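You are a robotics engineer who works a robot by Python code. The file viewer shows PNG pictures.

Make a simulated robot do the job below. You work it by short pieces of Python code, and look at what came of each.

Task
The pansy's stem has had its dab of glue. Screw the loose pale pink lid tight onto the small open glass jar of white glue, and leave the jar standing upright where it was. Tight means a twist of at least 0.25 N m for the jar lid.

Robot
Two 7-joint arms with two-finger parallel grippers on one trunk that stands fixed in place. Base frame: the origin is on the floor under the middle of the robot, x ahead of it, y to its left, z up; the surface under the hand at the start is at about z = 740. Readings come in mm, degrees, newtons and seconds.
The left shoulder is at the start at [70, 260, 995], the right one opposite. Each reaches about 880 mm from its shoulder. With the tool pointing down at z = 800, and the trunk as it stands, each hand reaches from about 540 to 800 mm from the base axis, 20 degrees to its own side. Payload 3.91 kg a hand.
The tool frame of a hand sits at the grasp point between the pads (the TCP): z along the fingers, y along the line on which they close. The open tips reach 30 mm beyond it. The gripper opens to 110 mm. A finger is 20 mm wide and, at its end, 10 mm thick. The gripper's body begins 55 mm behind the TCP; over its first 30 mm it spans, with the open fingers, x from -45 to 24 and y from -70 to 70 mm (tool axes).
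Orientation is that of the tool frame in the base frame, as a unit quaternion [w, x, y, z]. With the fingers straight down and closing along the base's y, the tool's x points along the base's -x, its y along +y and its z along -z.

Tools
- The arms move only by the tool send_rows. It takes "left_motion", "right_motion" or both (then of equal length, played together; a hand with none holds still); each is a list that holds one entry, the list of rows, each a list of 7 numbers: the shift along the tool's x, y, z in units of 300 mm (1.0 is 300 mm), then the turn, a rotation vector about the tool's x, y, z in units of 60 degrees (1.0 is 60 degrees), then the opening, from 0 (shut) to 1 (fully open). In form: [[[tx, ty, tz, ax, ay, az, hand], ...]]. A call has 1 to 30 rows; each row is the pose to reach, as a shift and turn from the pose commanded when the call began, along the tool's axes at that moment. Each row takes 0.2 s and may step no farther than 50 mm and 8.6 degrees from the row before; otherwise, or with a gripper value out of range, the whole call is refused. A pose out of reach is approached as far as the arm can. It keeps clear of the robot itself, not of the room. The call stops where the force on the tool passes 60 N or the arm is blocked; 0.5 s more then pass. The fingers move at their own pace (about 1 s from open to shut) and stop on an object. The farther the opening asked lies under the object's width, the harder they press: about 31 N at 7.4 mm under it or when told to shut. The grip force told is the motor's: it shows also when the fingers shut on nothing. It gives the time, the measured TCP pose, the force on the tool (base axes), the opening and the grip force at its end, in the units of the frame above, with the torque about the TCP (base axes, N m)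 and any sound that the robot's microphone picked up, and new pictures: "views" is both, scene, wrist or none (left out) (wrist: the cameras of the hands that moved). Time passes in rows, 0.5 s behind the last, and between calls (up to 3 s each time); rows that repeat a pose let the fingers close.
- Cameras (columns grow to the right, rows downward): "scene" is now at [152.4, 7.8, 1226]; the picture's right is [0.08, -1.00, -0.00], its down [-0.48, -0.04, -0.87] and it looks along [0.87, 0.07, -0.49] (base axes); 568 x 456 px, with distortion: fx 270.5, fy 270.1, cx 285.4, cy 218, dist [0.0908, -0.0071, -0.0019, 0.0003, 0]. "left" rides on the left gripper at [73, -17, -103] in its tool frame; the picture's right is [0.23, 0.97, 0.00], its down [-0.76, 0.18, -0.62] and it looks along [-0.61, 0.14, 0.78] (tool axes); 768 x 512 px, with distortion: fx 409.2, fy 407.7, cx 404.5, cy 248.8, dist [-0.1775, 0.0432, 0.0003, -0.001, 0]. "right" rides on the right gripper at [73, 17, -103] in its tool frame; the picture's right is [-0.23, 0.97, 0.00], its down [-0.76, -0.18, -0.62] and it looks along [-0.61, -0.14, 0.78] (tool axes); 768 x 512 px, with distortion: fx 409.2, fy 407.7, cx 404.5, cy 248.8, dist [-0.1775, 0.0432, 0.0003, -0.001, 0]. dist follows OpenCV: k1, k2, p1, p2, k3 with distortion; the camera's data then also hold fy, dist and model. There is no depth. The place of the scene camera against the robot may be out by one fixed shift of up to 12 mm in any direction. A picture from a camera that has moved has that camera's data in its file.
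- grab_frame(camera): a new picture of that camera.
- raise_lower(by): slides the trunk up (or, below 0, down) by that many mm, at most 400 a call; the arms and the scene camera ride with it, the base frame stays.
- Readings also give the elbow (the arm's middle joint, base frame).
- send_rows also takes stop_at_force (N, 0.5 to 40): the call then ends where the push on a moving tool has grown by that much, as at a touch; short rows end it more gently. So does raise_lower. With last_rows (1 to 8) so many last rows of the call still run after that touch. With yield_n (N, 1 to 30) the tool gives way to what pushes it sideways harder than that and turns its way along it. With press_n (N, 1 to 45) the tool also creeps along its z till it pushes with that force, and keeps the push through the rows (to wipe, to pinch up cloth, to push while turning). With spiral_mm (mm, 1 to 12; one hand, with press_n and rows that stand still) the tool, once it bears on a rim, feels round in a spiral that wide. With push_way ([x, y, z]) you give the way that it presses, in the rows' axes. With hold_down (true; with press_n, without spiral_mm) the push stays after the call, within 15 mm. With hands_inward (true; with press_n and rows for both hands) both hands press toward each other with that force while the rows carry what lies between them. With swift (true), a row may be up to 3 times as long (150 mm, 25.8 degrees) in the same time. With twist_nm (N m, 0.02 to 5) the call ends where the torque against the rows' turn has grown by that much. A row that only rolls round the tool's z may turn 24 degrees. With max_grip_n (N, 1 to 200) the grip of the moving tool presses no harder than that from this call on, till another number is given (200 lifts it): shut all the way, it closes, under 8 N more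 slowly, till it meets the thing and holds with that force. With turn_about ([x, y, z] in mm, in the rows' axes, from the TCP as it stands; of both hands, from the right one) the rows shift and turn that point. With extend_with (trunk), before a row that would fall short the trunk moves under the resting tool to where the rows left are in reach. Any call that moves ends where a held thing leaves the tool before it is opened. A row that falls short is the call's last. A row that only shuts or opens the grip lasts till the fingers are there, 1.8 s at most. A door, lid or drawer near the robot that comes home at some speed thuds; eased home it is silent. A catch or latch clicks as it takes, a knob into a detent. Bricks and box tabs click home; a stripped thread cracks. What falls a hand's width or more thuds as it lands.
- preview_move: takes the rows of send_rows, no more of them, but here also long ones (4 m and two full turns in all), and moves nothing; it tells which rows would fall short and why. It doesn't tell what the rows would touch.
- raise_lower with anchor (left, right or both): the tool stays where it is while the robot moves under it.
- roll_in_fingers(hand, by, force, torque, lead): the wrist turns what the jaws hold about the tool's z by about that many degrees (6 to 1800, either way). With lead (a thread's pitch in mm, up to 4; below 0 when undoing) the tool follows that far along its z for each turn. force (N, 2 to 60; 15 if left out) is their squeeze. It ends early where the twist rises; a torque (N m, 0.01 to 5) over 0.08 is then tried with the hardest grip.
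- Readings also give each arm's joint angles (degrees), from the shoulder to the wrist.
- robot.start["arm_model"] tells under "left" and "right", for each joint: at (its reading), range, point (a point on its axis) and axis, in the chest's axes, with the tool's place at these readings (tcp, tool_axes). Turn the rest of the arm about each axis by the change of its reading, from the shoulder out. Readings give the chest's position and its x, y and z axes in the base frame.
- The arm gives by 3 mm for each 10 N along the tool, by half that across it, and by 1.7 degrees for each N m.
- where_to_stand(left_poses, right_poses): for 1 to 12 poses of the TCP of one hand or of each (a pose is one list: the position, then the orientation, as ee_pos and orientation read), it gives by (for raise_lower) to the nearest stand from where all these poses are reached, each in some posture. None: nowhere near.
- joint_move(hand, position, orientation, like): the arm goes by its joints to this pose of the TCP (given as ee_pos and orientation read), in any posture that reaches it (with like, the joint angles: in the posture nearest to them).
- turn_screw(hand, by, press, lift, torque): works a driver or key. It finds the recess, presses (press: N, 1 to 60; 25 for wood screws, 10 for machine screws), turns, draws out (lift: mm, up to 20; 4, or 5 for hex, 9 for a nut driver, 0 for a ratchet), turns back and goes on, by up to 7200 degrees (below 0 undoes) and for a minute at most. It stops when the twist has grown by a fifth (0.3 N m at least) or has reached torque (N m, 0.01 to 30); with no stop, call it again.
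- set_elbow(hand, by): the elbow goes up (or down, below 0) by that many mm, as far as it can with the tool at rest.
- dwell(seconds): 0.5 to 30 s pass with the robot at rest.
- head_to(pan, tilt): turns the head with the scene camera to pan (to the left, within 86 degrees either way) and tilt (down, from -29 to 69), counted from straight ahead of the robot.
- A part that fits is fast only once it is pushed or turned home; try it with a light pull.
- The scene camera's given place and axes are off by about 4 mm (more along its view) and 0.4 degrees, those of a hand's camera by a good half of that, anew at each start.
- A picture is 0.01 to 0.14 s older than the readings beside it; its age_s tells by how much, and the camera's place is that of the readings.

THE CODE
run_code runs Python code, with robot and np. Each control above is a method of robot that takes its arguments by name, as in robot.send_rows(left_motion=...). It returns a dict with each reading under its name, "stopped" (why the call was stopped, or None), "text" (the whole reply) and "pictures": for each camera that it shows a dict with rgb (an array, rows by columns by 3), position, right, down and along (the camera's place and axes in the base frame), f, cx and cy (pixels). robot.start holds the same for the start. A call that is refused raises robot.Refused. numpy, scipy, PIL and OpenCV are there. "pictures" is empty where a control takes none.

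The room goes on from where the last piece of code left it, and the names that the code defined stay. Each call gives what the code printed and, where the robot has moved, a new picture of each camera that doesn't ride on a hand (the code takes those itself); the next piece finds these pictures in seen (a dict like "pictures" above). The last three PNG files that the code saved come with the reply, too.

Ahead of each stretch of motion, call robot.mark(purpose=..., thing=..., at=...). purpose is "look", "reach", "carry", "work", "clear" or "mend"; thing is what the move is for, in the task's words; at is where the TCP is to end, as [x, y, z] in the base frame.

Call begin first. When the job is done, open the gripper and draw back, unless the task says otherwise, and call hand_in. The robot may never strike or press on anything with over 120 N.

Request:
begin()

```text
The code runs in /workdir/runs/start0.
t: 0.0
left_ee_pos: [601.9, 212.6, 1047.7]
left_orientation: [0.0, 0.0, 1.0, 0.001]
left_wrist_force: [-0.3, 0.3, 0.4]
left_moment: [0.01, 0.0, 0.02]
left_grip_width: 110.0
left_grip_force: 0.0
left_joint angles: [136.3, 0.8, -145.5, 54.8, -83.6, 66.3, 122.9]
left_elbow: [349.3, 246.1, 1250.5]
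right_ee_pos: [576.9, -307.5, 1047.3]
right_orientation: [0.0, -0.001, 1.0, 0.0]
right_wrist_force: [0.1, -0.9, 0.1]
right_moment: [-0.01, -0.01, 0.0]
right_grip_width: 109.8
right_grip_force: 0.0
right_joint angles: [140.6, 14.1, -143.7, 65.9, -83.6, 58.0, 120.5]
right_elbow: [324.4, -336.3, 1265.9]
trunk travel left (down, up): [-505.0, 435.0]
chest position: [0.6, -0.1, 995.0]
chest axes: [[1.0, -0.0002, -0.0002], [0.0002, 1.0, 0.0001], [0.0002, -0.0001, 1.0]]
head pan, tilt: [4.4, 29.1]
at 0 s; pictures: scene
```

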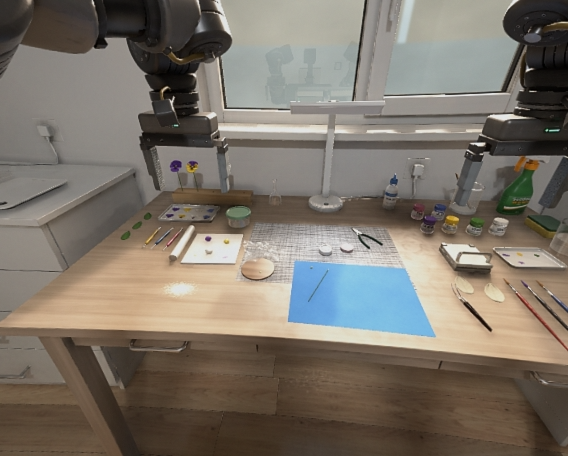

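```python
import cv2, json
from PIL import Image
print({k:(v if k not in('pictures','text') else '...') for k,v in robot.start.items()})
P={}
for c in ['scene','left','right']:
    r=robot.grab_frame(camera=c)
    P[c]=r['pictures'][c]
    print(c,{k:v for k,v in P[c].items() if k!='rgb'})
Image.fromarray(P['left']['rgb']).save('left.png')
Image.fromarray(P['right']['rgb']).save('right.png')
im=Image.fromarray(P['scene']['rgb']).crop((220,190,420,340)).resize((1200,900),Image.LANCZOS); im.save('sc.png')
```

```text
{'stopped': None, 'text': '...', 't': 0.0, 'left_ee_pos': [601.9, 212.6, 1047.7], 'left_orientation': [0.0, 0.0, 1.0, 0.001], 'left_wrist_force': [-0.3, 0.3, 0.4], 'left_moment': [0.01, 0.0, 0.02], 'left_grip_width': 110.0, 'left_grip_force': 0.0, 'left_joint angles': [136.3, 0.8, -145.5, 54.8, -83.6, 66.3, 122.9], 'left_elbow': [349.3, 246.1, 1250.5], 'right_ee_pos': [576.9, -307.5, 1047.3], 'right_orientation': [0.0, -0.001, 1.0, 0.0], 'right_wrist_force': [0.1, -0.9, 0.1], 'right_moment': [-0.01, -0.01, 0.0], 'right_grip_width': 109.8, 'right_grip_force': 0.0, 'right_joint angles': [140.6, 14.1, -143.7, 65.9, -83.6, 58.0, 120.5], 'right_elbow': [324.4, -336.3, 1265.9], 'trunk travel left (down, up)': [-505.0, 435.0], 'chest position': [0.6, -0.1, 995.0], 'chest axes': [[1.0, -0.0002, -0.0002], [0.0002, 1.0, 0.0001], [0.0002, -0.0001, 1.0]], 'head pan, tilt': [4.4, 29.1], 'pictures': '...', 'arm_model': {'left': {'at': [136.27, 0.81, -145.48, 54.85, -83.65, 66.27, 122.91], 'range': [[-66.0, 170.0], [-23.0, 147.0], [-147.0, 147.0], [2.0, 144.0], [-84.0, 84.0], [-115.0, 115.0], [-172.0, 172.0]], 'point': [[69.8, 187.8, 0.1], [69.8, 260.2, 0.1], [148.2, 261.8, 82.1], [349.9, 248.0, 256.1], [563.1, 152.8, 274.1], [601.6, 212.4, 242.9], [601.6, 212.4, 187.9]], 'axis':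 [[0.0, -1.0, 0.0001], [-0.7228, 0.0, 0.6911], [-0.691, -0.0141, -0.7227], [0.4015, 0.8239, -0.4], [-0.2189, -0.3378, -0.9154], [-0.8394, 0.5435, 0.0002], [0.0002, 0.0, 1.0]], 'slides': [False, False, False, False, False, False, False], 'tcp': [601.6, 212.4, 52.9], 'tool_axes': [[-1.0, 0.0001, 0.0002], [0.0001, 1.0, 0.0], [-0.0002, 0.0, -1.0]]}, 'right': {'at': [140.6, 14.08, -143.75, 65.86, -83.65, 57.98, 120.55], 'range': [[-66.0, 170.0], [-23.0, 147.0], [-147.0, 147.0], [2.0, 144.0], [-84.0, 84.0], [-115.0, 115.0], [-172.0, 172.0]], 'point': [[69.8, -187.7, 0.1], [69.8, -260.1, 0.1], [139.7, -287.7, 85.2], [324.9, -334.3, 271.4], [543.0, -250.1, 284.0], [576.3, -306.8, 242.9], [576.3, -306.8, 187.9]], 'axis': [[0.0, -1.0, 0.0001], [0.7729, 0.0, -0.6346], [0.6155, -0.2432, 0.7497], [-0.3326, 0.7822, 0.5268], [0.2694, -0.4565, 0.8479], [0.8614, 0.5079, -0.0003], [-0.0002, -0.0002, -1.0]], 'slides': [False, False, False, False, False, False, False], 'tcp': [576.3, -306.8, 52.9], 'tool_axes': [[-1.0, 0.0005, 0.0002], [0.0005, 1.0, -0.0002], [-0.0002, -0.0002, -1.0]]}}}
scene {'position': array([ 152.4,    7.8, 1226. ]), 'right': array([ 7.660e-02, -9.971e-01, -1.000e-04]), 'down': array([-0.4846, -0.0372, -0.8739]), 'along': array([ 0.8714,  0.067 , -0.486 ]), 'f': 270.5, 'cx': 285.4, 'cy': 218.0, 'fy': 270.1, 'dist': array([ 0.0908, -0.0071, -0.0019,  0.0003,  0.    ]), 'model': 'radial', 'age_s': 0.04}
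left {'position': array([ 529.4,  193.8, 1148.8]), 'right': array([-2.273e-01,  9.738e-01,  4.000e-04]), 'down': array([0.7618, 0.1775, 0.623 ]), 'along': array([ 0.6066,  0.142 , -0.7822]), 'f': 409.2, 'cx': 404.5, 'cy': 248.8, 'fy': 407.7, 'dist': array([-0.1775,  0.0432,  0.0003, -0.001 ,  0.    ]), 'model': 'radial', 'age_s': 0.026}
right {'position': array([ 504.2, -292.9, 1149.8]), 'right': array([2.278e-01, 9.737e-01, 3.000e-04]), 'down': array([ 0.7621, -0.1785,  0.6223]), 'along': array([ 0.606 , -0.1415, -0.7828]), 'f': 409.2, 'cx': 404.5, 'cy': 248.8, 'fy': 407.7, 'dist': array([-0.1775,  0.0432,  0.0003, -0.001 ,  0.    ]), 'model': 'radial', 'age_s': 0.021}
at 0 s; pictures: left.png, right.png, sc.png
```

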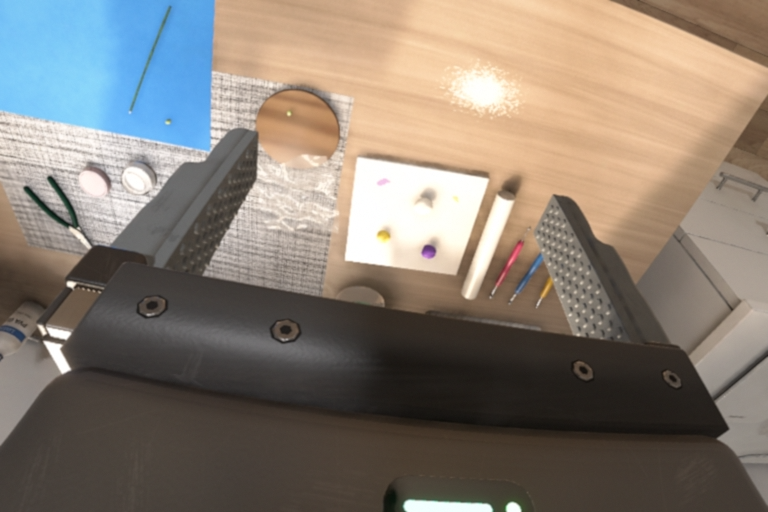

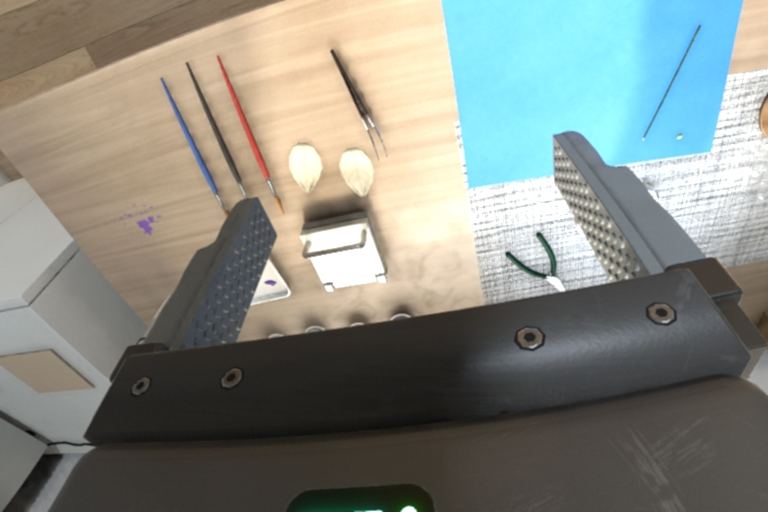

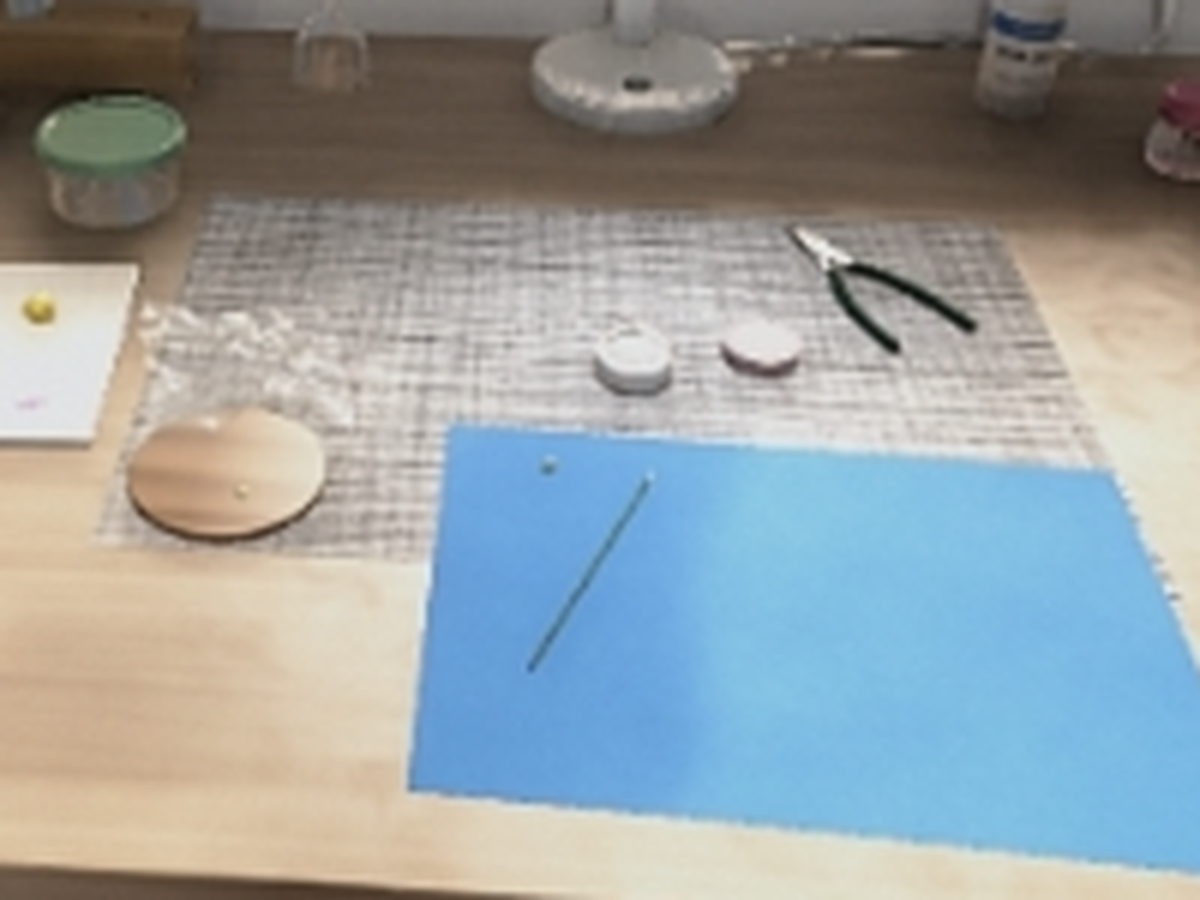

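```python
from scipy.spatial.transform import Rotation as Rot
def Kof(p): return np.array([[p['f'],0,p['cx']],[0,p.get('fy',p['f']),p['cy']],[0,0,1.]])
def Rof(p):
    R=np.array([p['right'],p['down'],p['along']],float).T
    u,s,vt=np.linalg.svd(R); return u@vt
def ray(p,u,v):
    n=cv2.undistortPointsIter(np.array([[[u,v]]],float),Kof(p),np.array(p['dist'],float),None,None,(3,100,1e-9))[0,0]
    d=Rof(p)@np.array([n[0],n[1],1]); return np.array(p['position'],float),d/np.linalg.norm(d)
def onz(p,u,v,z):
    o,d=ray(p,u,v); return o+d*(z-o[2])/d[2]
def proj(p,X):
    X=np.atleast_2d(np.array(X,float)); Xc=(X-p['position'])@Rof(p)
    return cv2.projectPoints(Xc,np.zeros(3),np.zeros(3),Kof(p),np.array(p['dist'],float))[0][:,0]
def tri(*obs):
    A=np.zeros((3,3));b=np.zeros(3);rs=[]
    for p,u,v in obs:
        o,d=ray(p,u,v);M=np.eye(3)-np.outer(d,d);A+=M;b+=M@o;rs.append((o,M))
    X=np.linalg.solve(A,b); return X,[round(float(np.linalg.norm(M@(X-o))),1) for o,M in rs]
def crop(p,box,s,name=None,grid=10):
    rgb=p['rgb'] if isinstance(p,dict) else p
    x0,y0,x1,y1=box
    im=cv2.resize(np.ascontiguousarray(rgb[y0:y1,x0:x1]),None,fx=s,fy=s,interpolation=cv2.INTER_CUBIC)
    if grid:
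        for x in range((x0//grid+1)*grid,x1,grid):
            X=int((x-x0+.5)*s);cv2.line(im,(X,0),(X,8),(255,0,0),1);cv2.putText(im,str(x),(X-12,20),0,.4,(255,0,0),1)
        for y in range((y0//grid+1)*grid,y1,grid):
            Y=int((y-y0+.5)*s);cv2.line(im,(0,Y),(8,Y),(255,0,0),1);cv2.putText(im,str(y),(10,Y+4),0,.4,(255,0,0),1)
    if name: Image.fromarray(im).save(name)
    return im
def avg(c,n=6):
    ps=[robot.grab_frame(camera=c)['pictures'][c] for i in range(n)]
    p=dict(ps[-1]); p['rgb']=np.mean([q['rgb'] for q in ps],0).round().astype(np.uint8); return p
for c in P: P[c]=avg(c)
crop(P['left'],(65,145,175,215),10,'a.png')
crop(P['scene'],(310,232,365,265),20,'b.png',5)
print(onz(P['scene'],325.5,252,740),onz(P['scene'],346.5,249,740))
print(tri((P['scene'],346.5,247),(P['left'],92,182.5)))
print(tri((P['scene'],310.8,267),(P['left'],168,121),(P['right'],679,136)))
print(tri((P['scene'],308,301),(P['left'],170,6),(P['right'],700,26)))
```

```text
[822.81817818 -61.55941628 740.        ] [ 843.53855069 -125.93828572  740.        ]
(array([ 814.74066285, -118.63745035,  765.1507339 ]), [2.1, 2.1])
(array([731.96914725, -21.09725563, 745.575747  ]), [7.9, 3.5, 5.7])
(array([612.29210865, -12.84206887, 744.22647027]), [6.3, 3.1, 4.8])
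at 0 s; pictures: a.png, b.png
```

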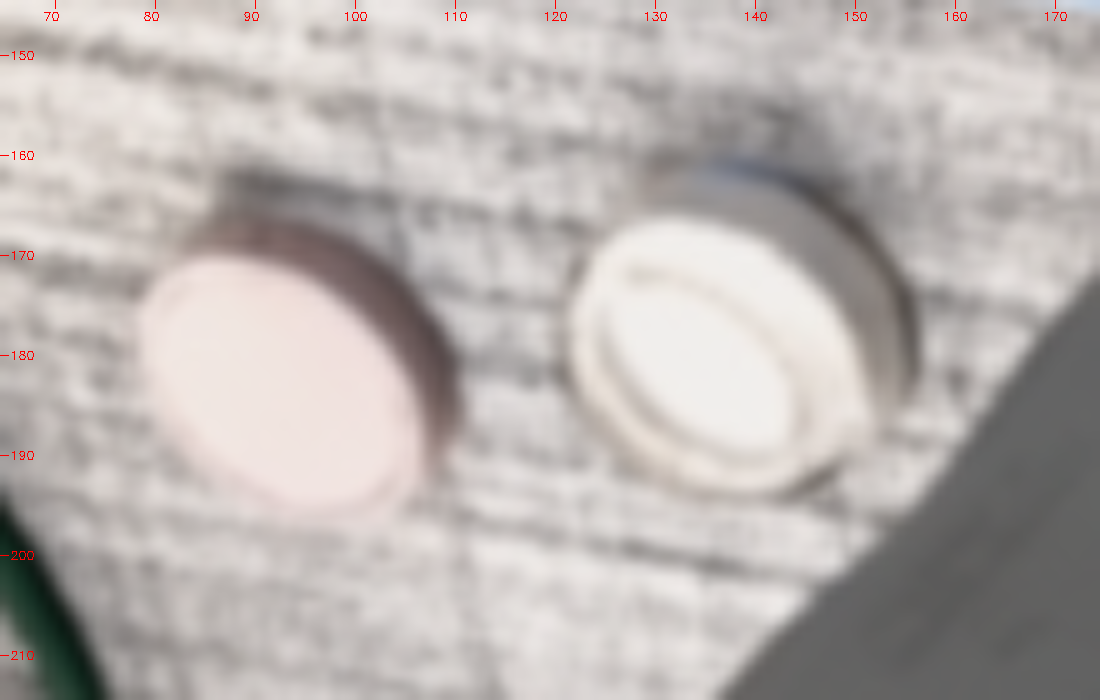

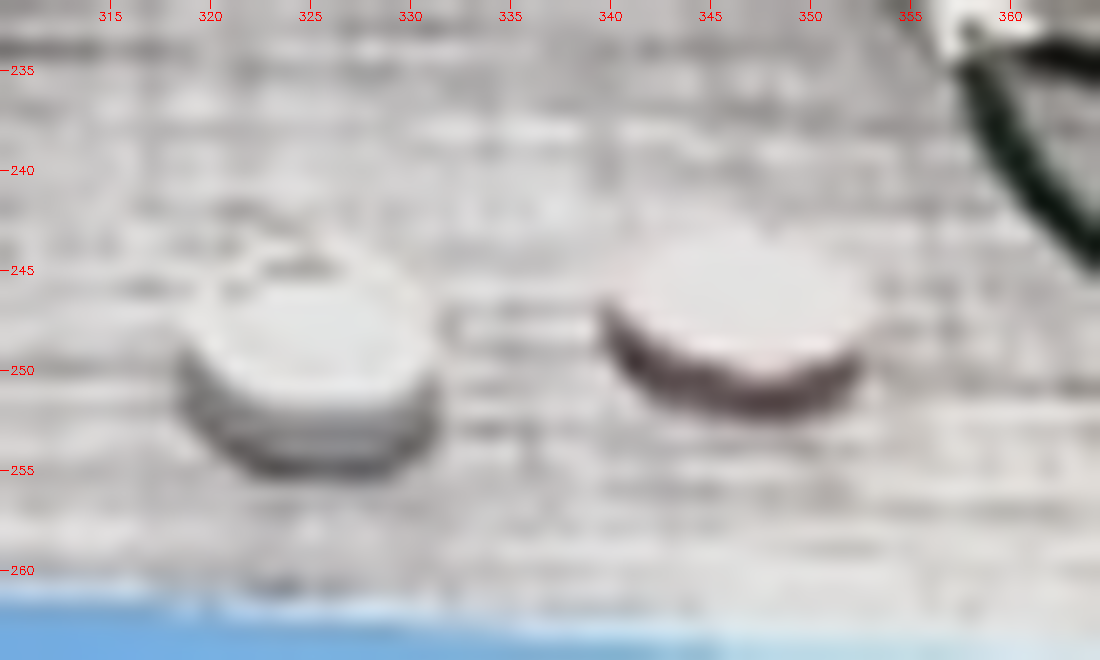

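```python
a=crop(P['left'],(10,95,230,255),5,'a.png',20)
b=crop(P['right'],(490,120,740,300),5,'b.png',20)
c=crop(P['scene'],(280,215,420,330),8,'c.png',10)
for l,r in [((210,151),(712,152)),((27,187),(508,254)),((50,178),(539,234)),((168,121),(679,136)),((170,6),(700,26))]:
    print(tri((P['left'],*l),(P['right'],*r)))
for z in (745,750,755,760,765,770):
    print(z,onz(P['left'],92.7,183,z).round(1),onz(P['left'],136,180,z).round(1))
for pos in ([815,-60,790],[835,-125,770]):
  for q in ([0,0,1,0],):
    r=robot.where_to_stand(right_poses=[pos+q]); print(r['text'])
```

```text
(array([759.91289791,  23.88672273, 739.99748858]), [0.8, 0.8])
(array([ 857.70190556, -237.34882127,  741.501704  ]), [1.4, 1.4])
(array([ 834.77879242, -195.82355229,  742.08065426]), [0.4, 0.4])
(array([731.74149821, -23.86162801, 739.44361651]), [0.6, 0.6])
(array([611.16993848, -15.02540413, 738.80244201]), [0.9, 0.9])
745 [ 828.2 -131.7  745. ] [812.4 -70.2 745. ]
750 [ 824.5 -127.6  750. ] [808.9 -66.9 750. ]
755 [ 820.8 -123.6  755. ] [805.4 -63.7 755. ]
760 [ 817.1 -119.6  760. ] [801.9 -60.4 760. ]
765 [ 813.4 -115.5  765. ] [798.4 -57.1 765. ]
770 [ 809.7 -111.5  770. ] [794.9 -53.9 770. ]
by: None
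by: None
at 0 s; pictures: scene, a.png, b.png, c.png
```

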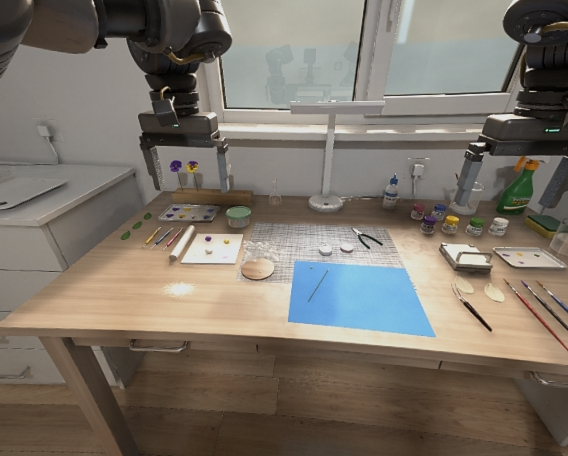

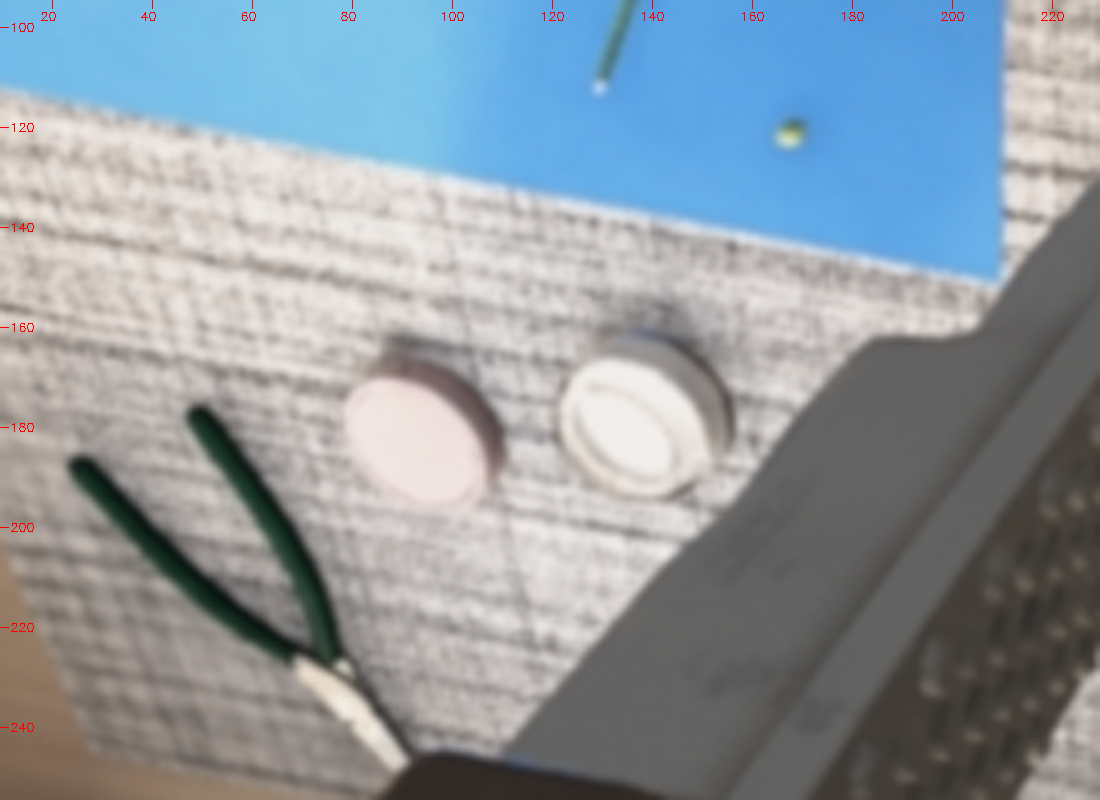

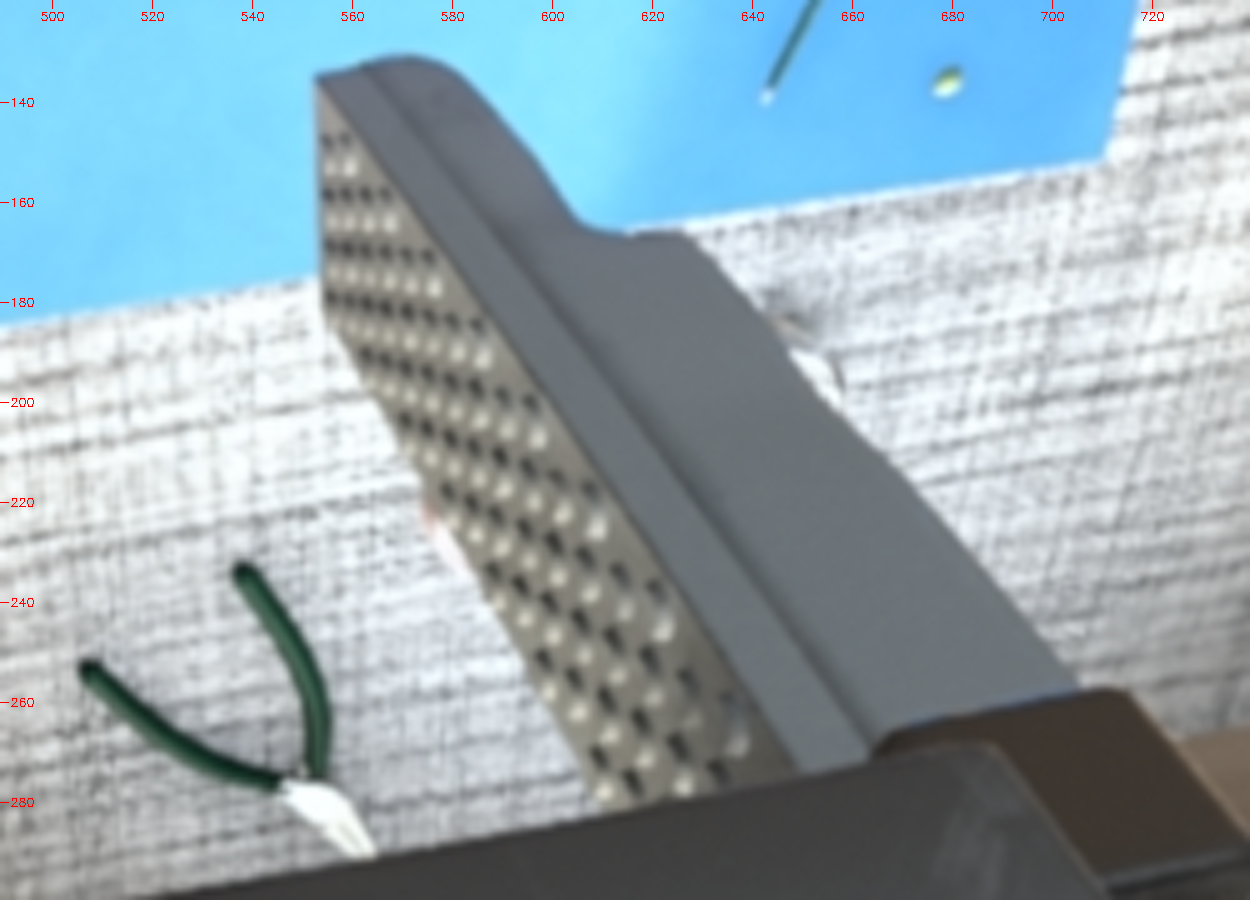

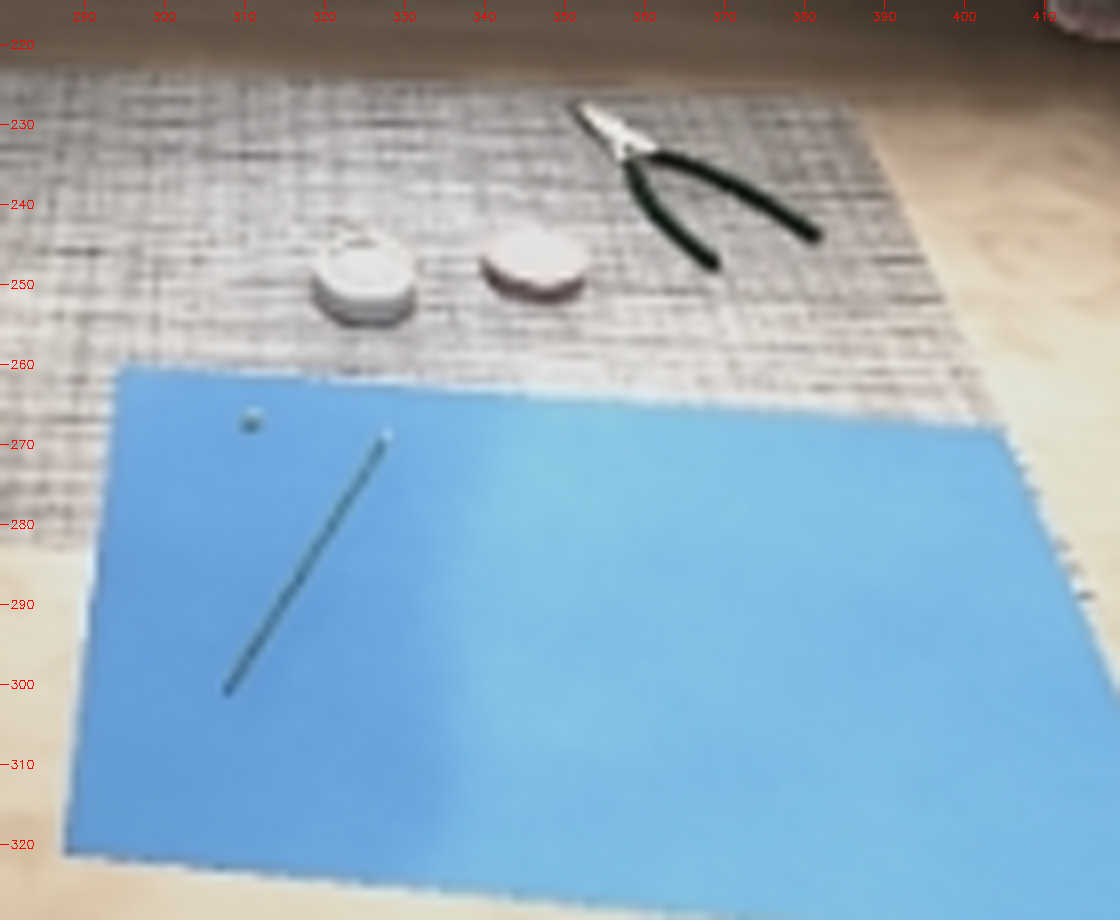

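```python
from scipy.optimize import least_squares, minimize
AM=robot.start['arm_model']
def fk(h,q,chest=(0.6,-0.1,995.),pts=False):
    m=AM[h];R=np.eye(3);t=np.zeros(3);PP=[]
    for i in range(7):
        a=np.array(m['axis'][i]);a=a/np.linalg.norm(a);p=np.array(m['point'][i])
        PP.append(R@p+t+chest)
        Ri=Rot.from_rotvec(a*np.radians(q[i]-m['at'][i])).as_matrix()
        t=R@(p-Ri@p)+t;R=R@Ri
    pos=R@np.array(m['tcp'])+t+chest; Rt=R@np.array(m['tool_axes']).T
    return (pos,Rt,np.array(PP)) if pts else (pos,Rt)
def ik(h,pos,R,q0=None,cz=995.,w=0.02):
    m=AM[h];rg=np.array(m['range']);q0=np.array(m['at'] if q0 is None else q0,float)
    q0=np.clip(q0,rg[:,0]+.01,rg[:,1]-.01)
    def f(q):
        p,Rt=fk(h,q,(0.6,-0.1,cz))
        return np.r_[p-pos,np.degrees(Rot.from_matrix(Rt@R.T).as_rotvec())*5,(q-q0)*w]
    s=least_squares(f,q0,bounds=(rg[:,0],rg[:,1]))
    return s.x,np.linalg.norm(s.fun[:3]),np.linalg.norm(s.fun[3:6])/5
def q2R(q): return Rot.from_quat([q[1],q[2],q[3],q[0]]).as_matrix()
def R2q(R):
    x,y,z,w=Rot.from_matrix(R).as_quat(); return [float(w),float(x),float(y),float(z)]
def Rz(a): return Rot.from_euler('z',a,degrees=True).as_matrix()
def Ry(a): return Rot.from_euler('y',a,degrees=True).as_matrix()
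def Rx(a): return Rot.from_euler('x',a,degrees=True).as_matrix()
DOWN=np.diag([-1.,1,-1])
np.set_printoptions(suppress=True,precision=2,linewidth=160)
for cz in (1095,1045,995,945,895,845):
    for pos in ([802,-61,785],[823,-126,772]):
        print(cz,pos,*ik('right',np.array(pos,float),DOWN,cz=cz,w=0.005))
for pos in ([802,-61,785],[823,-126,772],[795,-61,785],[785,-61,785],[775,-61,785],[760,-61,785],[810,-126,772],[800,-126,772]):
    print(pos,robot.where_to_stand(right_poses=[pos+[0,0,1,0]])['text'])
```

```text
1095 [802, -61, 785] [  90.01  -13.79 -147.     20.56  -46.35   46.76  149.94] 66.10660282715448 11.123876188635348
1095 [823, -126, 772] [  88.5    -8.75 -147.     19.39  -45.17   45.96  145.05] 71.01763662393232 11.791741503477764
1045 [802, -61, 785] [  94.76  -13.78 -147.     22.33  -48.63   49.77  149.52] 62.80286872237822 10.98527404687216
1045 [823, -126, 772] [  93.12   -8.74 -147.     21.1   -47.94   48.65  144.21] 67.17255284953211 11.634952088121572
995 [802, -61, 785] [  99.53  -13.64 -147.     24.13  -50.54   52.64  149.2 ] 61.79828821039038 11.166177986594013
995 [823, -126, 772] [  97.75   -8.64 -147.     22.84  -50.4    51.2   143.45] 65.70877158515388 11.790456776171222
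945 [802, -61, 785] [ 104.26  -13.39 -147.     25.9   -52.01   55.37  149.03] 62.94317893991388 11.683776059808002
945 [823, -126, 772] [ 102.35   -8.45 -147.     24.58  -52.48   53.58  142.82] 66.4627385696808 12.278504722266137
895 [802, -61, 785] [ 108.9   -13.03 -147.     27.59  -53.02   57.95  149.05] 66.09649546988537 12.545470649773348
895 [823, -126, 772] [ 106.9    -8.18 -147.     26.24  -54.14   55.81  142.37] 69.2845487709153 13.108189128453327
845 [802, -61, 785] [ 113.42  -12.58 -147.     29.14  -53.54   60.36  149.31] 71.1296140870522 13.748452184576545
845 [823, -126, 772] [ 111.33   -7.83 -147.     27.79  -55.36   57.89  142.13] 74.0320987685843 14.27960996323873
[802, -61, 785] by: None
[823, -126, 772] by: None
[795, -61, 785] by: None
[785, -61, 785] by: None
[775, -61, 785] by: None
[760, -61, 785] by: None
[810, -126, 772] by: None
[800, -126, 772] by: None
at 0 s; pictures: scene
```

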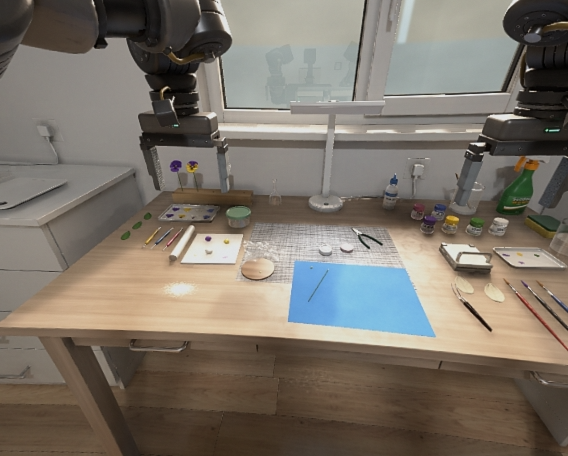

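```python
def fitc(p,uv,z):
    X=np.array([onz(p,u,v,z)[:2] for u,v in uv])
    s=least_squares(lambda a:np.linalg.norm(X-a[:2],axis=1)-a[2],np.r_[X.mean(0),15])
    return s.x,np.std(s.fun)
def cv_(pts,x0,y0,s): return [(x0+x/s-.5,y0+y/s-.5) for x,y in pts]
lidtop=cv_([(137,330),(160,278),(220,255),(290,268),(360,320),(410,390),(424,450),(400,503),(340,522),(270,505),(200,460),(150,390)],65,145,10)
lidbot=cv_([(215,218),(265,212),(330,228),(400,280),(448,350),(461,410)],65,145,10)
jarbot=cv_([(720,160),(780,166),(840,200),(890,255),(918,320),(918,370)],65,145,10)
jarrim=cv_([(568,330),(585,395),(640,455),(700,488),(770,497),(830,475)],65,145,10)
for z in (748,750,752): print(z,fitc(P['left'],lidtop,z))
print('lidbot',fitc(P['left'],lidbot,740),'jarbot',fitc(P['left'],jarbot,740))
for z in (756,760,764): print(z,fitc(P['left'],jarrim,z))
def tilted(yaw,tilt,flip=False):
    R=Rz(yaw)@Ry(-tilt)@DOWN
    return R@Rz(180) if flip else R
J=np.array([803,-62,758.])
for tilt in (30,35,40,45,50):
    print('tilt',tilt)
    for rng in (range(15,90,15),range(0,-60,-15)):
        q=np.array([90,-10,-140,20,-50,50,140.])
        for yaw in rng:
            R=tilted(yaw,tilt);pos=J-R@np.array([6,0,25.])
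            q,e,a=ik('right',pos,R,q,w=0.003)
            print(' ',yaw,q,round(e,1),round(a,1))
```

```text
748 (array([ 826.92, -129.74,   19.07]), np.float64(0.21249073837955745))
750 (array([ 825.44, -128.13,   18.97]), np.float64(0.21143040535369462))
752 (array([ 823.96, -126.51,   18.88]), np.float64(0.21037007232786556))
lidbot (array([ 826.33, -130.16,   20.09]), np.float64(0.09793255831162075)) jarbot (array([806.48, -64.43,  19.01]), np.float64(0.16647445124524804))
756 (array([806.63, -64.13,  18.14]), np.float64(0.2541390956376336))
760 (array([803.81, -61.51,  17.96]), np.float64(0.25155112114027894))
764 (array([800.99, -58.88,  17.77]), np.float64(0.2489631466429895))
tilt 30
  15 [ 100.14   -7.66 -134.59   35.48  -41.3    22.93  137.63] 0.0 0.0
  30 [ 100.3    -4.62 -136.35   36.78  -33.2    29.38  126.65] 0.0 0.0
  45 [  98.5    -4.37 -140.95   31.09  -24.46   41.11  116.91] 0.0 0.0
  60 [  91.76   -7.52 -147.     12.79  -15.91   59.6   108.19] 2.7 0.4
  75 [  91.03   -6.08 -147.     11.82  -10.38   66.04   98.51] 17.7 2.3
  0 [  90.91  -20.36 -142.37    5.26  -52.75   33.    140.08] 0.0 0.0
  -15 [  95.31  -19.98 -147.     17.87  -53.09   28.69  162.78] 8.5 1.4
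  -30 [  94.18  -22.48 -147.     14.72  -60.34   26.76  172.  ] 24.9 4.1
  -45 [  92.95  -23.   -131.54    9.38  -70.76   12.21  172.  ] 46.8 8.2
tilt 35
  15 [ 102.5    -3.26 -133.46   47.68  -36.42   12.35  142.23] 0.0 0.0
  30 [ 102.36   -0.03 -135.34   47.9   -27.42   19.72  130.18] 0.0 0.0
  45 [ 100.59    0.71 -138.37   42.1   -19.16   31.77  118.95] 0.0 0.0
  60 [  95.63   -1.74 -143.23   27.12   -9.97   49.66  110.74] 0.0 0.0
  75 [  89.13   -4.28 -146.53   10.41    0.06   66.29  105.57] 13.2 1.7
  0 [ 101.16   -9.22 -134.25   40.8   -45.49   10.81  154.  ] 0.0 0.0
  -15 [  95.27  -20.48 -147.     19.77  -52.43   23.2   164.83] 0.0 0.0
  -30 [  93.74  -23.   -145.37   15.45  -60.92   20.27  172.  ] 19.5 3.3
  -45 [  92.68  -23.   -126.72   11.08  -71.19    2.39  172.  ] 43.5 7.7
tilt 40
  15 [ 103.58   -0.36 -133.38   55.74  -32.4     3.46  144.81] 0.0 0.0
  30 [ 103.25    3.25 -135.36   55.44  -22.24   11.69  131.98] 0.0 0.0
  45 [ 101.34    4.42 -137.74   49.33  -13.56   24.69  120.36] 0.0 0.0
  60 [  96.82    2.58 -140.41   35.36   -5.69   42.77  111.08] 0.0 0.0
  75 [  87.97   -2.76 -141.23   10.41    0.06   65.45  102.56] 10.0 1.3
  0 [ 102.86   -6.77 -134.41   50.04  -42.36    1.62  158.56] 0.0 0.0
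  -15 [  98.6   -15.96 -136.96   33.39  -53.38    6.35  166.54] 0.0 0.0
  -30 [  93.63  -23.   -141.13   17.62  -62.03   10.88  172.  ] 15.2 2.6
  -45 [  92.07  -23.   -122.28   12.58  -71.44   -7.26  172.  ] 40.8 7.3
tilt 45
  15 [ 104.      1.79 -133.77   61.83  -28.64   -4.73  146.24] 0.0 0.0
  30 [ 103.55    5.78 -136.02   61.14  -17.09    4.47  132.79] 0.0 0.0
  45 [ 101.44    7.31 -138.06   54.57   -7.75   18.67  121.18] 0.0 0.0
  60 [  96.81    5.87 -139.38   40.54   -0.1    37.75  112.14] 0.0 0.0
  75 [  86.66   -1.32 -135.76   10.41    0.06   64.79   99.39] 7.5 0.9
  0 [ 103.71   -5.33 -135.06   56.55  -39.96   -6.7   161.8 ] 0.0 0.0
  -15 [  99.77  -13.93 -134.92   41.54  -52.8    -3.54  170.24] 0.0 0.0
  -30 [  93.1   -23.   -137.24   19.37  -62.92    1.58  172.  ] 11.6 2.0
  -45 [ 79.2  -21.97 -49.21  10.4    0.05 -76.39  80.83] 7.9 1.0
tilt 50
  15 [ 103.95    3.44 -134.48   66.59  -24.84  -12.46  146.78] 0.0 0.0
  30 [ 103.43    7.73 -137.18   65.53  -11.69   -2.17  132.86] 0.0 0.0
  45 [ 101.11    9.53 -139.09   58.43   -1.58   13.36  121.63] 0.0 0.0
  60 [  96.14    8.4  -139.33   43.85    6.15   33.72  113.4 ] 0.0 0.0
  75 [  85.2     0.02 -130.17   10.41    0.06   64.35   96.09] 5.6 0.7
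  0 [ 104.02   -4.51 -136.02   61.46  -37.96  -14.57  164.32] 0.0 0.0
  -15 [  99.59  -12.5  -132.57   46.65  -53.16  -13.    172.  ] 0.0 0.0
  -30 [ 86.7  -21.37 -86.69   7.82 -53.56 -45.15 133.31] 0.0 0.0
  -45 [ 78.31 -22.6  -55.4   10.41   0.05 -75.96  84.1 ] 6.1 0.8
at 0 s; pictures: none, as the robot has not moved
```

```python
from scipy.spatial.transform import Slerp
S=dict(robot.start)
def pose(h,s=None):
    s=s or S; return np.array(s[h+'_ee_pos'],float),q2R(s[h+'_orientation'])
def mkrows(base,poses):
    p0,R0=base;out=[]
    for p,R,g in poses:
        out.append([*(R0.T@(np.array(p)-p0)/300),*(np.degrees(Rot.from_matrix(R0.T@R).as_rotvec())/60),g/110.])
    return [[[float(x) for x in r] for r in out]]
CORNER=np.array([10,0,30.])
def at_corner(c,yaw,tilt,flip=False):
    R=tilted(yaw,tilt,flip); k=CORNER*([-1,1,1] if flip else 1)
    return np.array(c,float)-R@k,R
L0=np.array([826,-129,742.]);J0=np.array([806,-64,752.])
for flip in (False,):
  for tilt in (38,45):
    ps=[(*at_corner(L0+[-40,-20,50],30,tilt,flip),70),(*at_corner(L0,30,tilt,flip),70),(*at_corner(L0+[0,0,35],35,tilt,flip),70)]
    ys=[55,60,65,70,65,50,30,10,0,-10,-15,-20,-25,-30,-35,-20,10,40,60,65]
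    ps+=[(*at_corner(J0,y,tilt,flip),70) for y in ys]
    try:
        r=robot.preview_move(right_motion=mkrows(pose('right'),ps)); print(flip,tilt,list(enumerate(ys,4)),r['text'])
    except Exception as e: print(e)
```

```text
False 38 [(4, 55), (5, 60), (6, 65), (7, 70), (8, 65), (9, 50), (10, 30), (11, 10), (12, 0), (13, -10), (14, -15), (15, -20), (16, -25), (17, -30), (18, -35), (19, -20), (20, 10), (21, 40), (22, 60), (23, 65)] right hand would fall short: row 7, 16, 17, 18, 19 (row 7: joint 3 at its end (1 is at the shoulder); short by 2.0 mm and 4.0 degrees; another posture of the arm reaches the last pose; with extend_with the robot looks for a place from which the rows are in reach)
False 45 [(4, 55), (5, 60), (6, 65), (7, 70), (8, 65), (9, 50), (10, 30), (11, 10), (12, 0), (13, -10), (14, -15), (15, -20), (16, -25), (17, -30), (18, -35), (19, -20), (20, 10), (21, 40), (22, 60), (23, 65)] every row is in reach
at 0 s; pictures: scene
```

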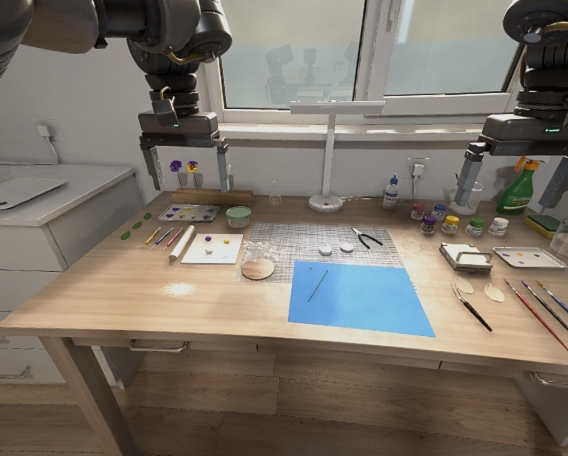

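```python
im=crop(P['scene'],(120,60,250,210),7,None,10)
p,R=pose('left')
for t in ([73,-17,-103],[95,-17,-103],[73,-17,-85],[0,0,0],[10,55,30],[10,-55,30],[24,70,-55],[24,-70,-55]):
    u,v=proj(P['scene'],p+R@t)[0]; cv2.circle(im,(int((u-120+.5)*7),int((v-60+.5)*7)),3,(255,0,0),-1)
Image.fromarray(im).save('a.png')
for h in ('right',):
    im=crop(P[h],(0,0,768,512),2,None,0);p,R=pose(h)
    for t in ([10,55,30],[10,-55,30],[-10,55,30],[-10,-55,30],[0,0,0],[10,55,0],[10,-55,0],[-10,55,0],[-10,-55,0]):
        u,v=proj(P[h],p+R@t)[0]; cv2.circle(im,(int((u+.5)*2),int((v+.5)*2)),3,(255,0,0),-1);print(t,u,v)
    Image.fromarray(im).save('b.png')
    print(R.T@(P[h]['position']-p))
```

```text
[10, 55, 30] 558.6691763039661 128.35281494817804
[10, -55, 30] 263.51991151135053 190.69308565671142
[-10, 55, 30] 559.8637404264359 177.6199528936894
[-10, -55, 30] 284.05393853752844 231.83903839220014
[0, 0, 0] 411.9831298771308 230.18472468508062
[10, 55, 0] 590.3100895316976 168.25295138546576
[10, -55, 0] 238.49566763772563 238.04384440120947
[-10, 55, 0] 588.0917519802899 223.46836238519342
[-10, -55, 0] 264.7828911794319 282.2309838161097
[  72.67   14.75 -102.5 ]
at 0 s; pictures: a.png, b.png
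```

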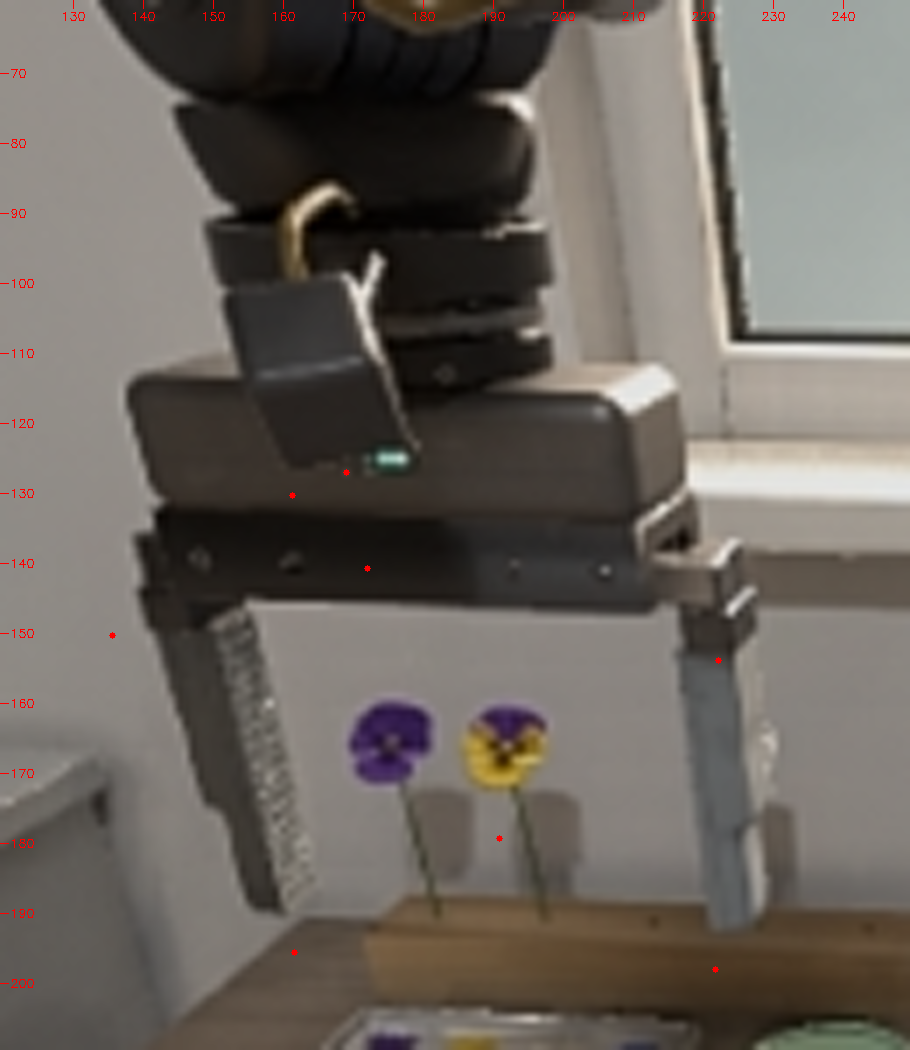

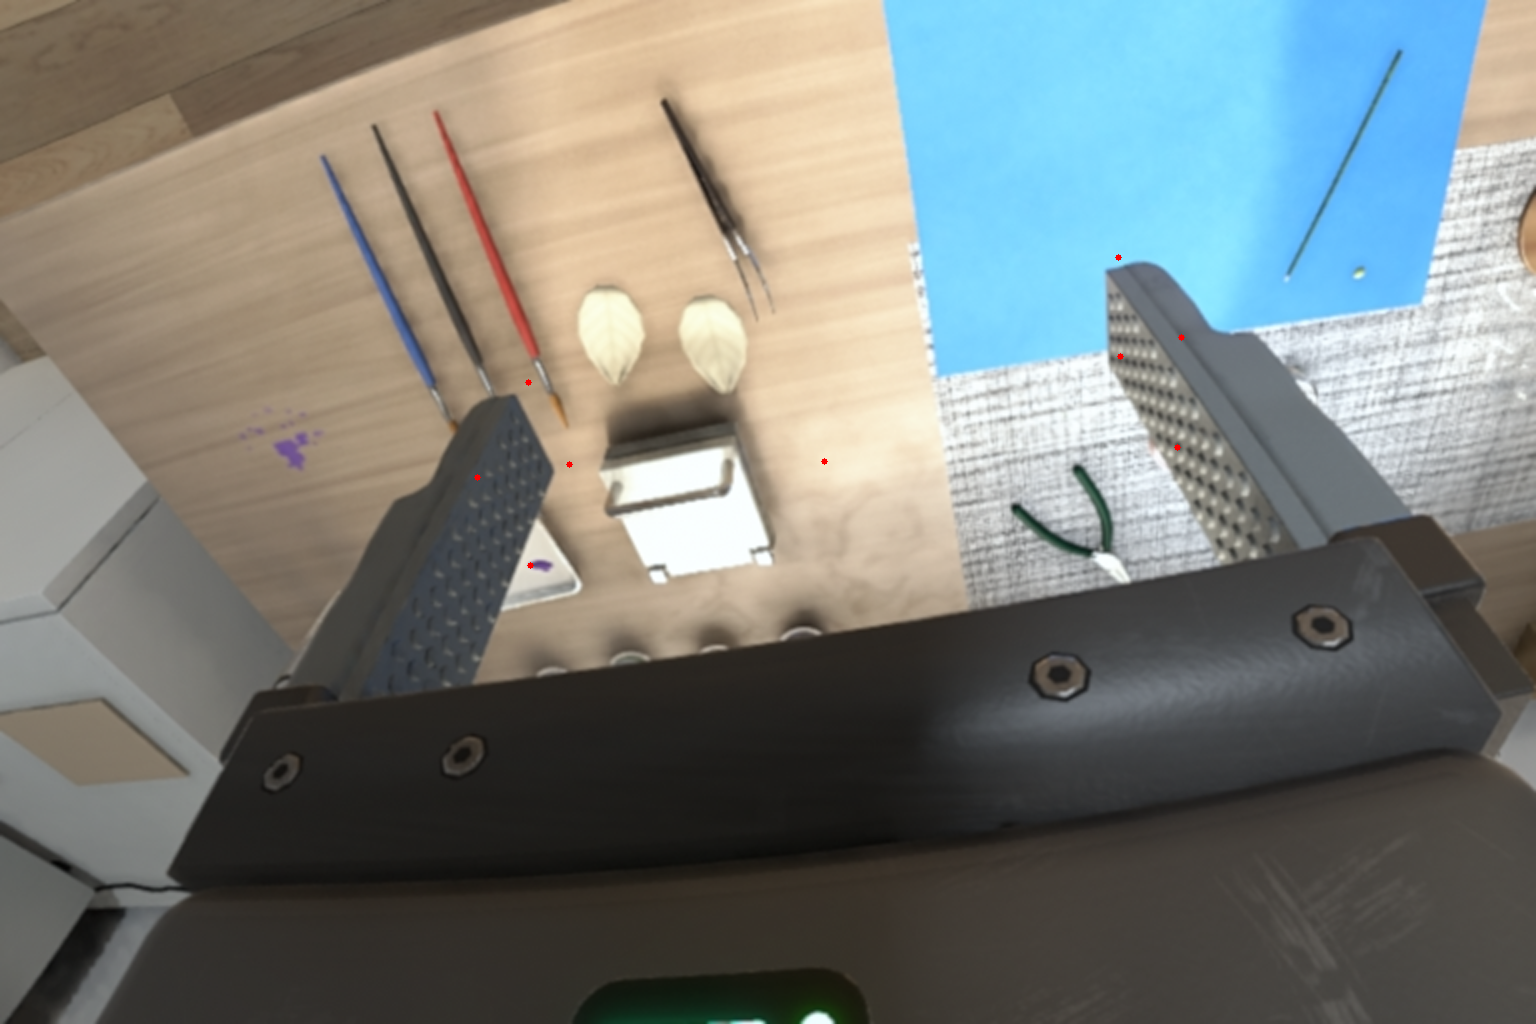

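```python
CMD={h:(*pose(h),110.) for h in ('left','right')}
LOG=[]
def show(r,h):
    print('t',r['t'],'stopped',r['stopped'],'pos',r[h+'_ee_pos'],'F',r[h+'_wrist_force'],'M',r[h+'_moment'],'w',r[h+'_grip_width'],'gf',r[h+'_grip_force'],'q',r[h+'_joint angles'],'chest',r['chest position'])
def send(h,poses,**kw):
    global S
    r=robot.send_rows(**{h+'_motion':mkrows(CMD[h][:2],poses)},**kw)
    S=r;LOG.append(r);CMD[h]=poses[-1];show(r,h)
    p,R=pose(h);print(' err',p-poses[-1][0],np.degrees(Rot.from_matrix(R@poses[-1][1].T).as_rotvec()))
    return r
def ease(n): 
    t=np.arange(1,n+1)/n; return .5*t+.5*(3*t**2-2*t**3)
def line(a,b,n=None,v=35,w=6.5):
    d=np.linalg.norm(b[0]-a[0]);rv=Rot.from_matrix(b[1]@a[1].T).as_rotvec()
    n=n or int(max(2,np.ceil(d/v),np.ceil(np.degrees(np.linalg.norm(rv))/w)))
    return [(a[0]+(b[0]-a[0])*s,Rot.from_rotvec(rv*s).as_matrix()@a[1],a[2]+(b[2]-a[2])*s) for s in ease(n)]
def shot(c,n=6):
    p=avg(c,n)
    if c!='scene': p['tool']=pose(c); p['w']=S[c+'_grip_width']
    return p
P['right']['tool']=pose('right');P['left']['tool']=pose('left')
def dirv(yaw): return np.array([np.cos(np.radians(yaw)),np.sin(np.radians(yaw)),0])
A1=(*at_corner(L0-60*dirv(42)+[0,0,85],38,33),75.)
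ps=line(CMD['right'],A1)
print(len(ps),robot.preview_move(right_motion=mkrows(CMD['right'][:2],ps+[(*at_corner(L0,50,45),60.)]))['text'])
robot.mark(purpose='reach',thing='pale pink lid',at=[float(x) for x in at_corner(L0,50,45)[0]])
r=send('right',ps)
V1=shot('right');Image.fromarray(V1['rgb']).save('a.png')
print(proj(V1,[[826,-129,750],[806,-64,757]]),V1['tool'][1].T@(V1['position']-V1['tool'][0]))
```

```text
9 every row is in reach
t 2.3 stopped None pos [776.2, -173.9, 855.9] F [0.3, 0.3, 0.6] M [-0.04, 0.01, -0.01] w 75.1 gf 0.0 q [109.1, 15.6, -124.2, 55.9, -39.7, 25.5, 108.5] chest [0.7, -0.0, 995.0]
 err [ 1.06  0.14 -1.71] [-0.33  0.23 -0.22]
[[413.47  99.92]
 [524.97 112.95]] [  74.57   16.62 -104.27]
at 2 s; pictures: scene, a.png
```

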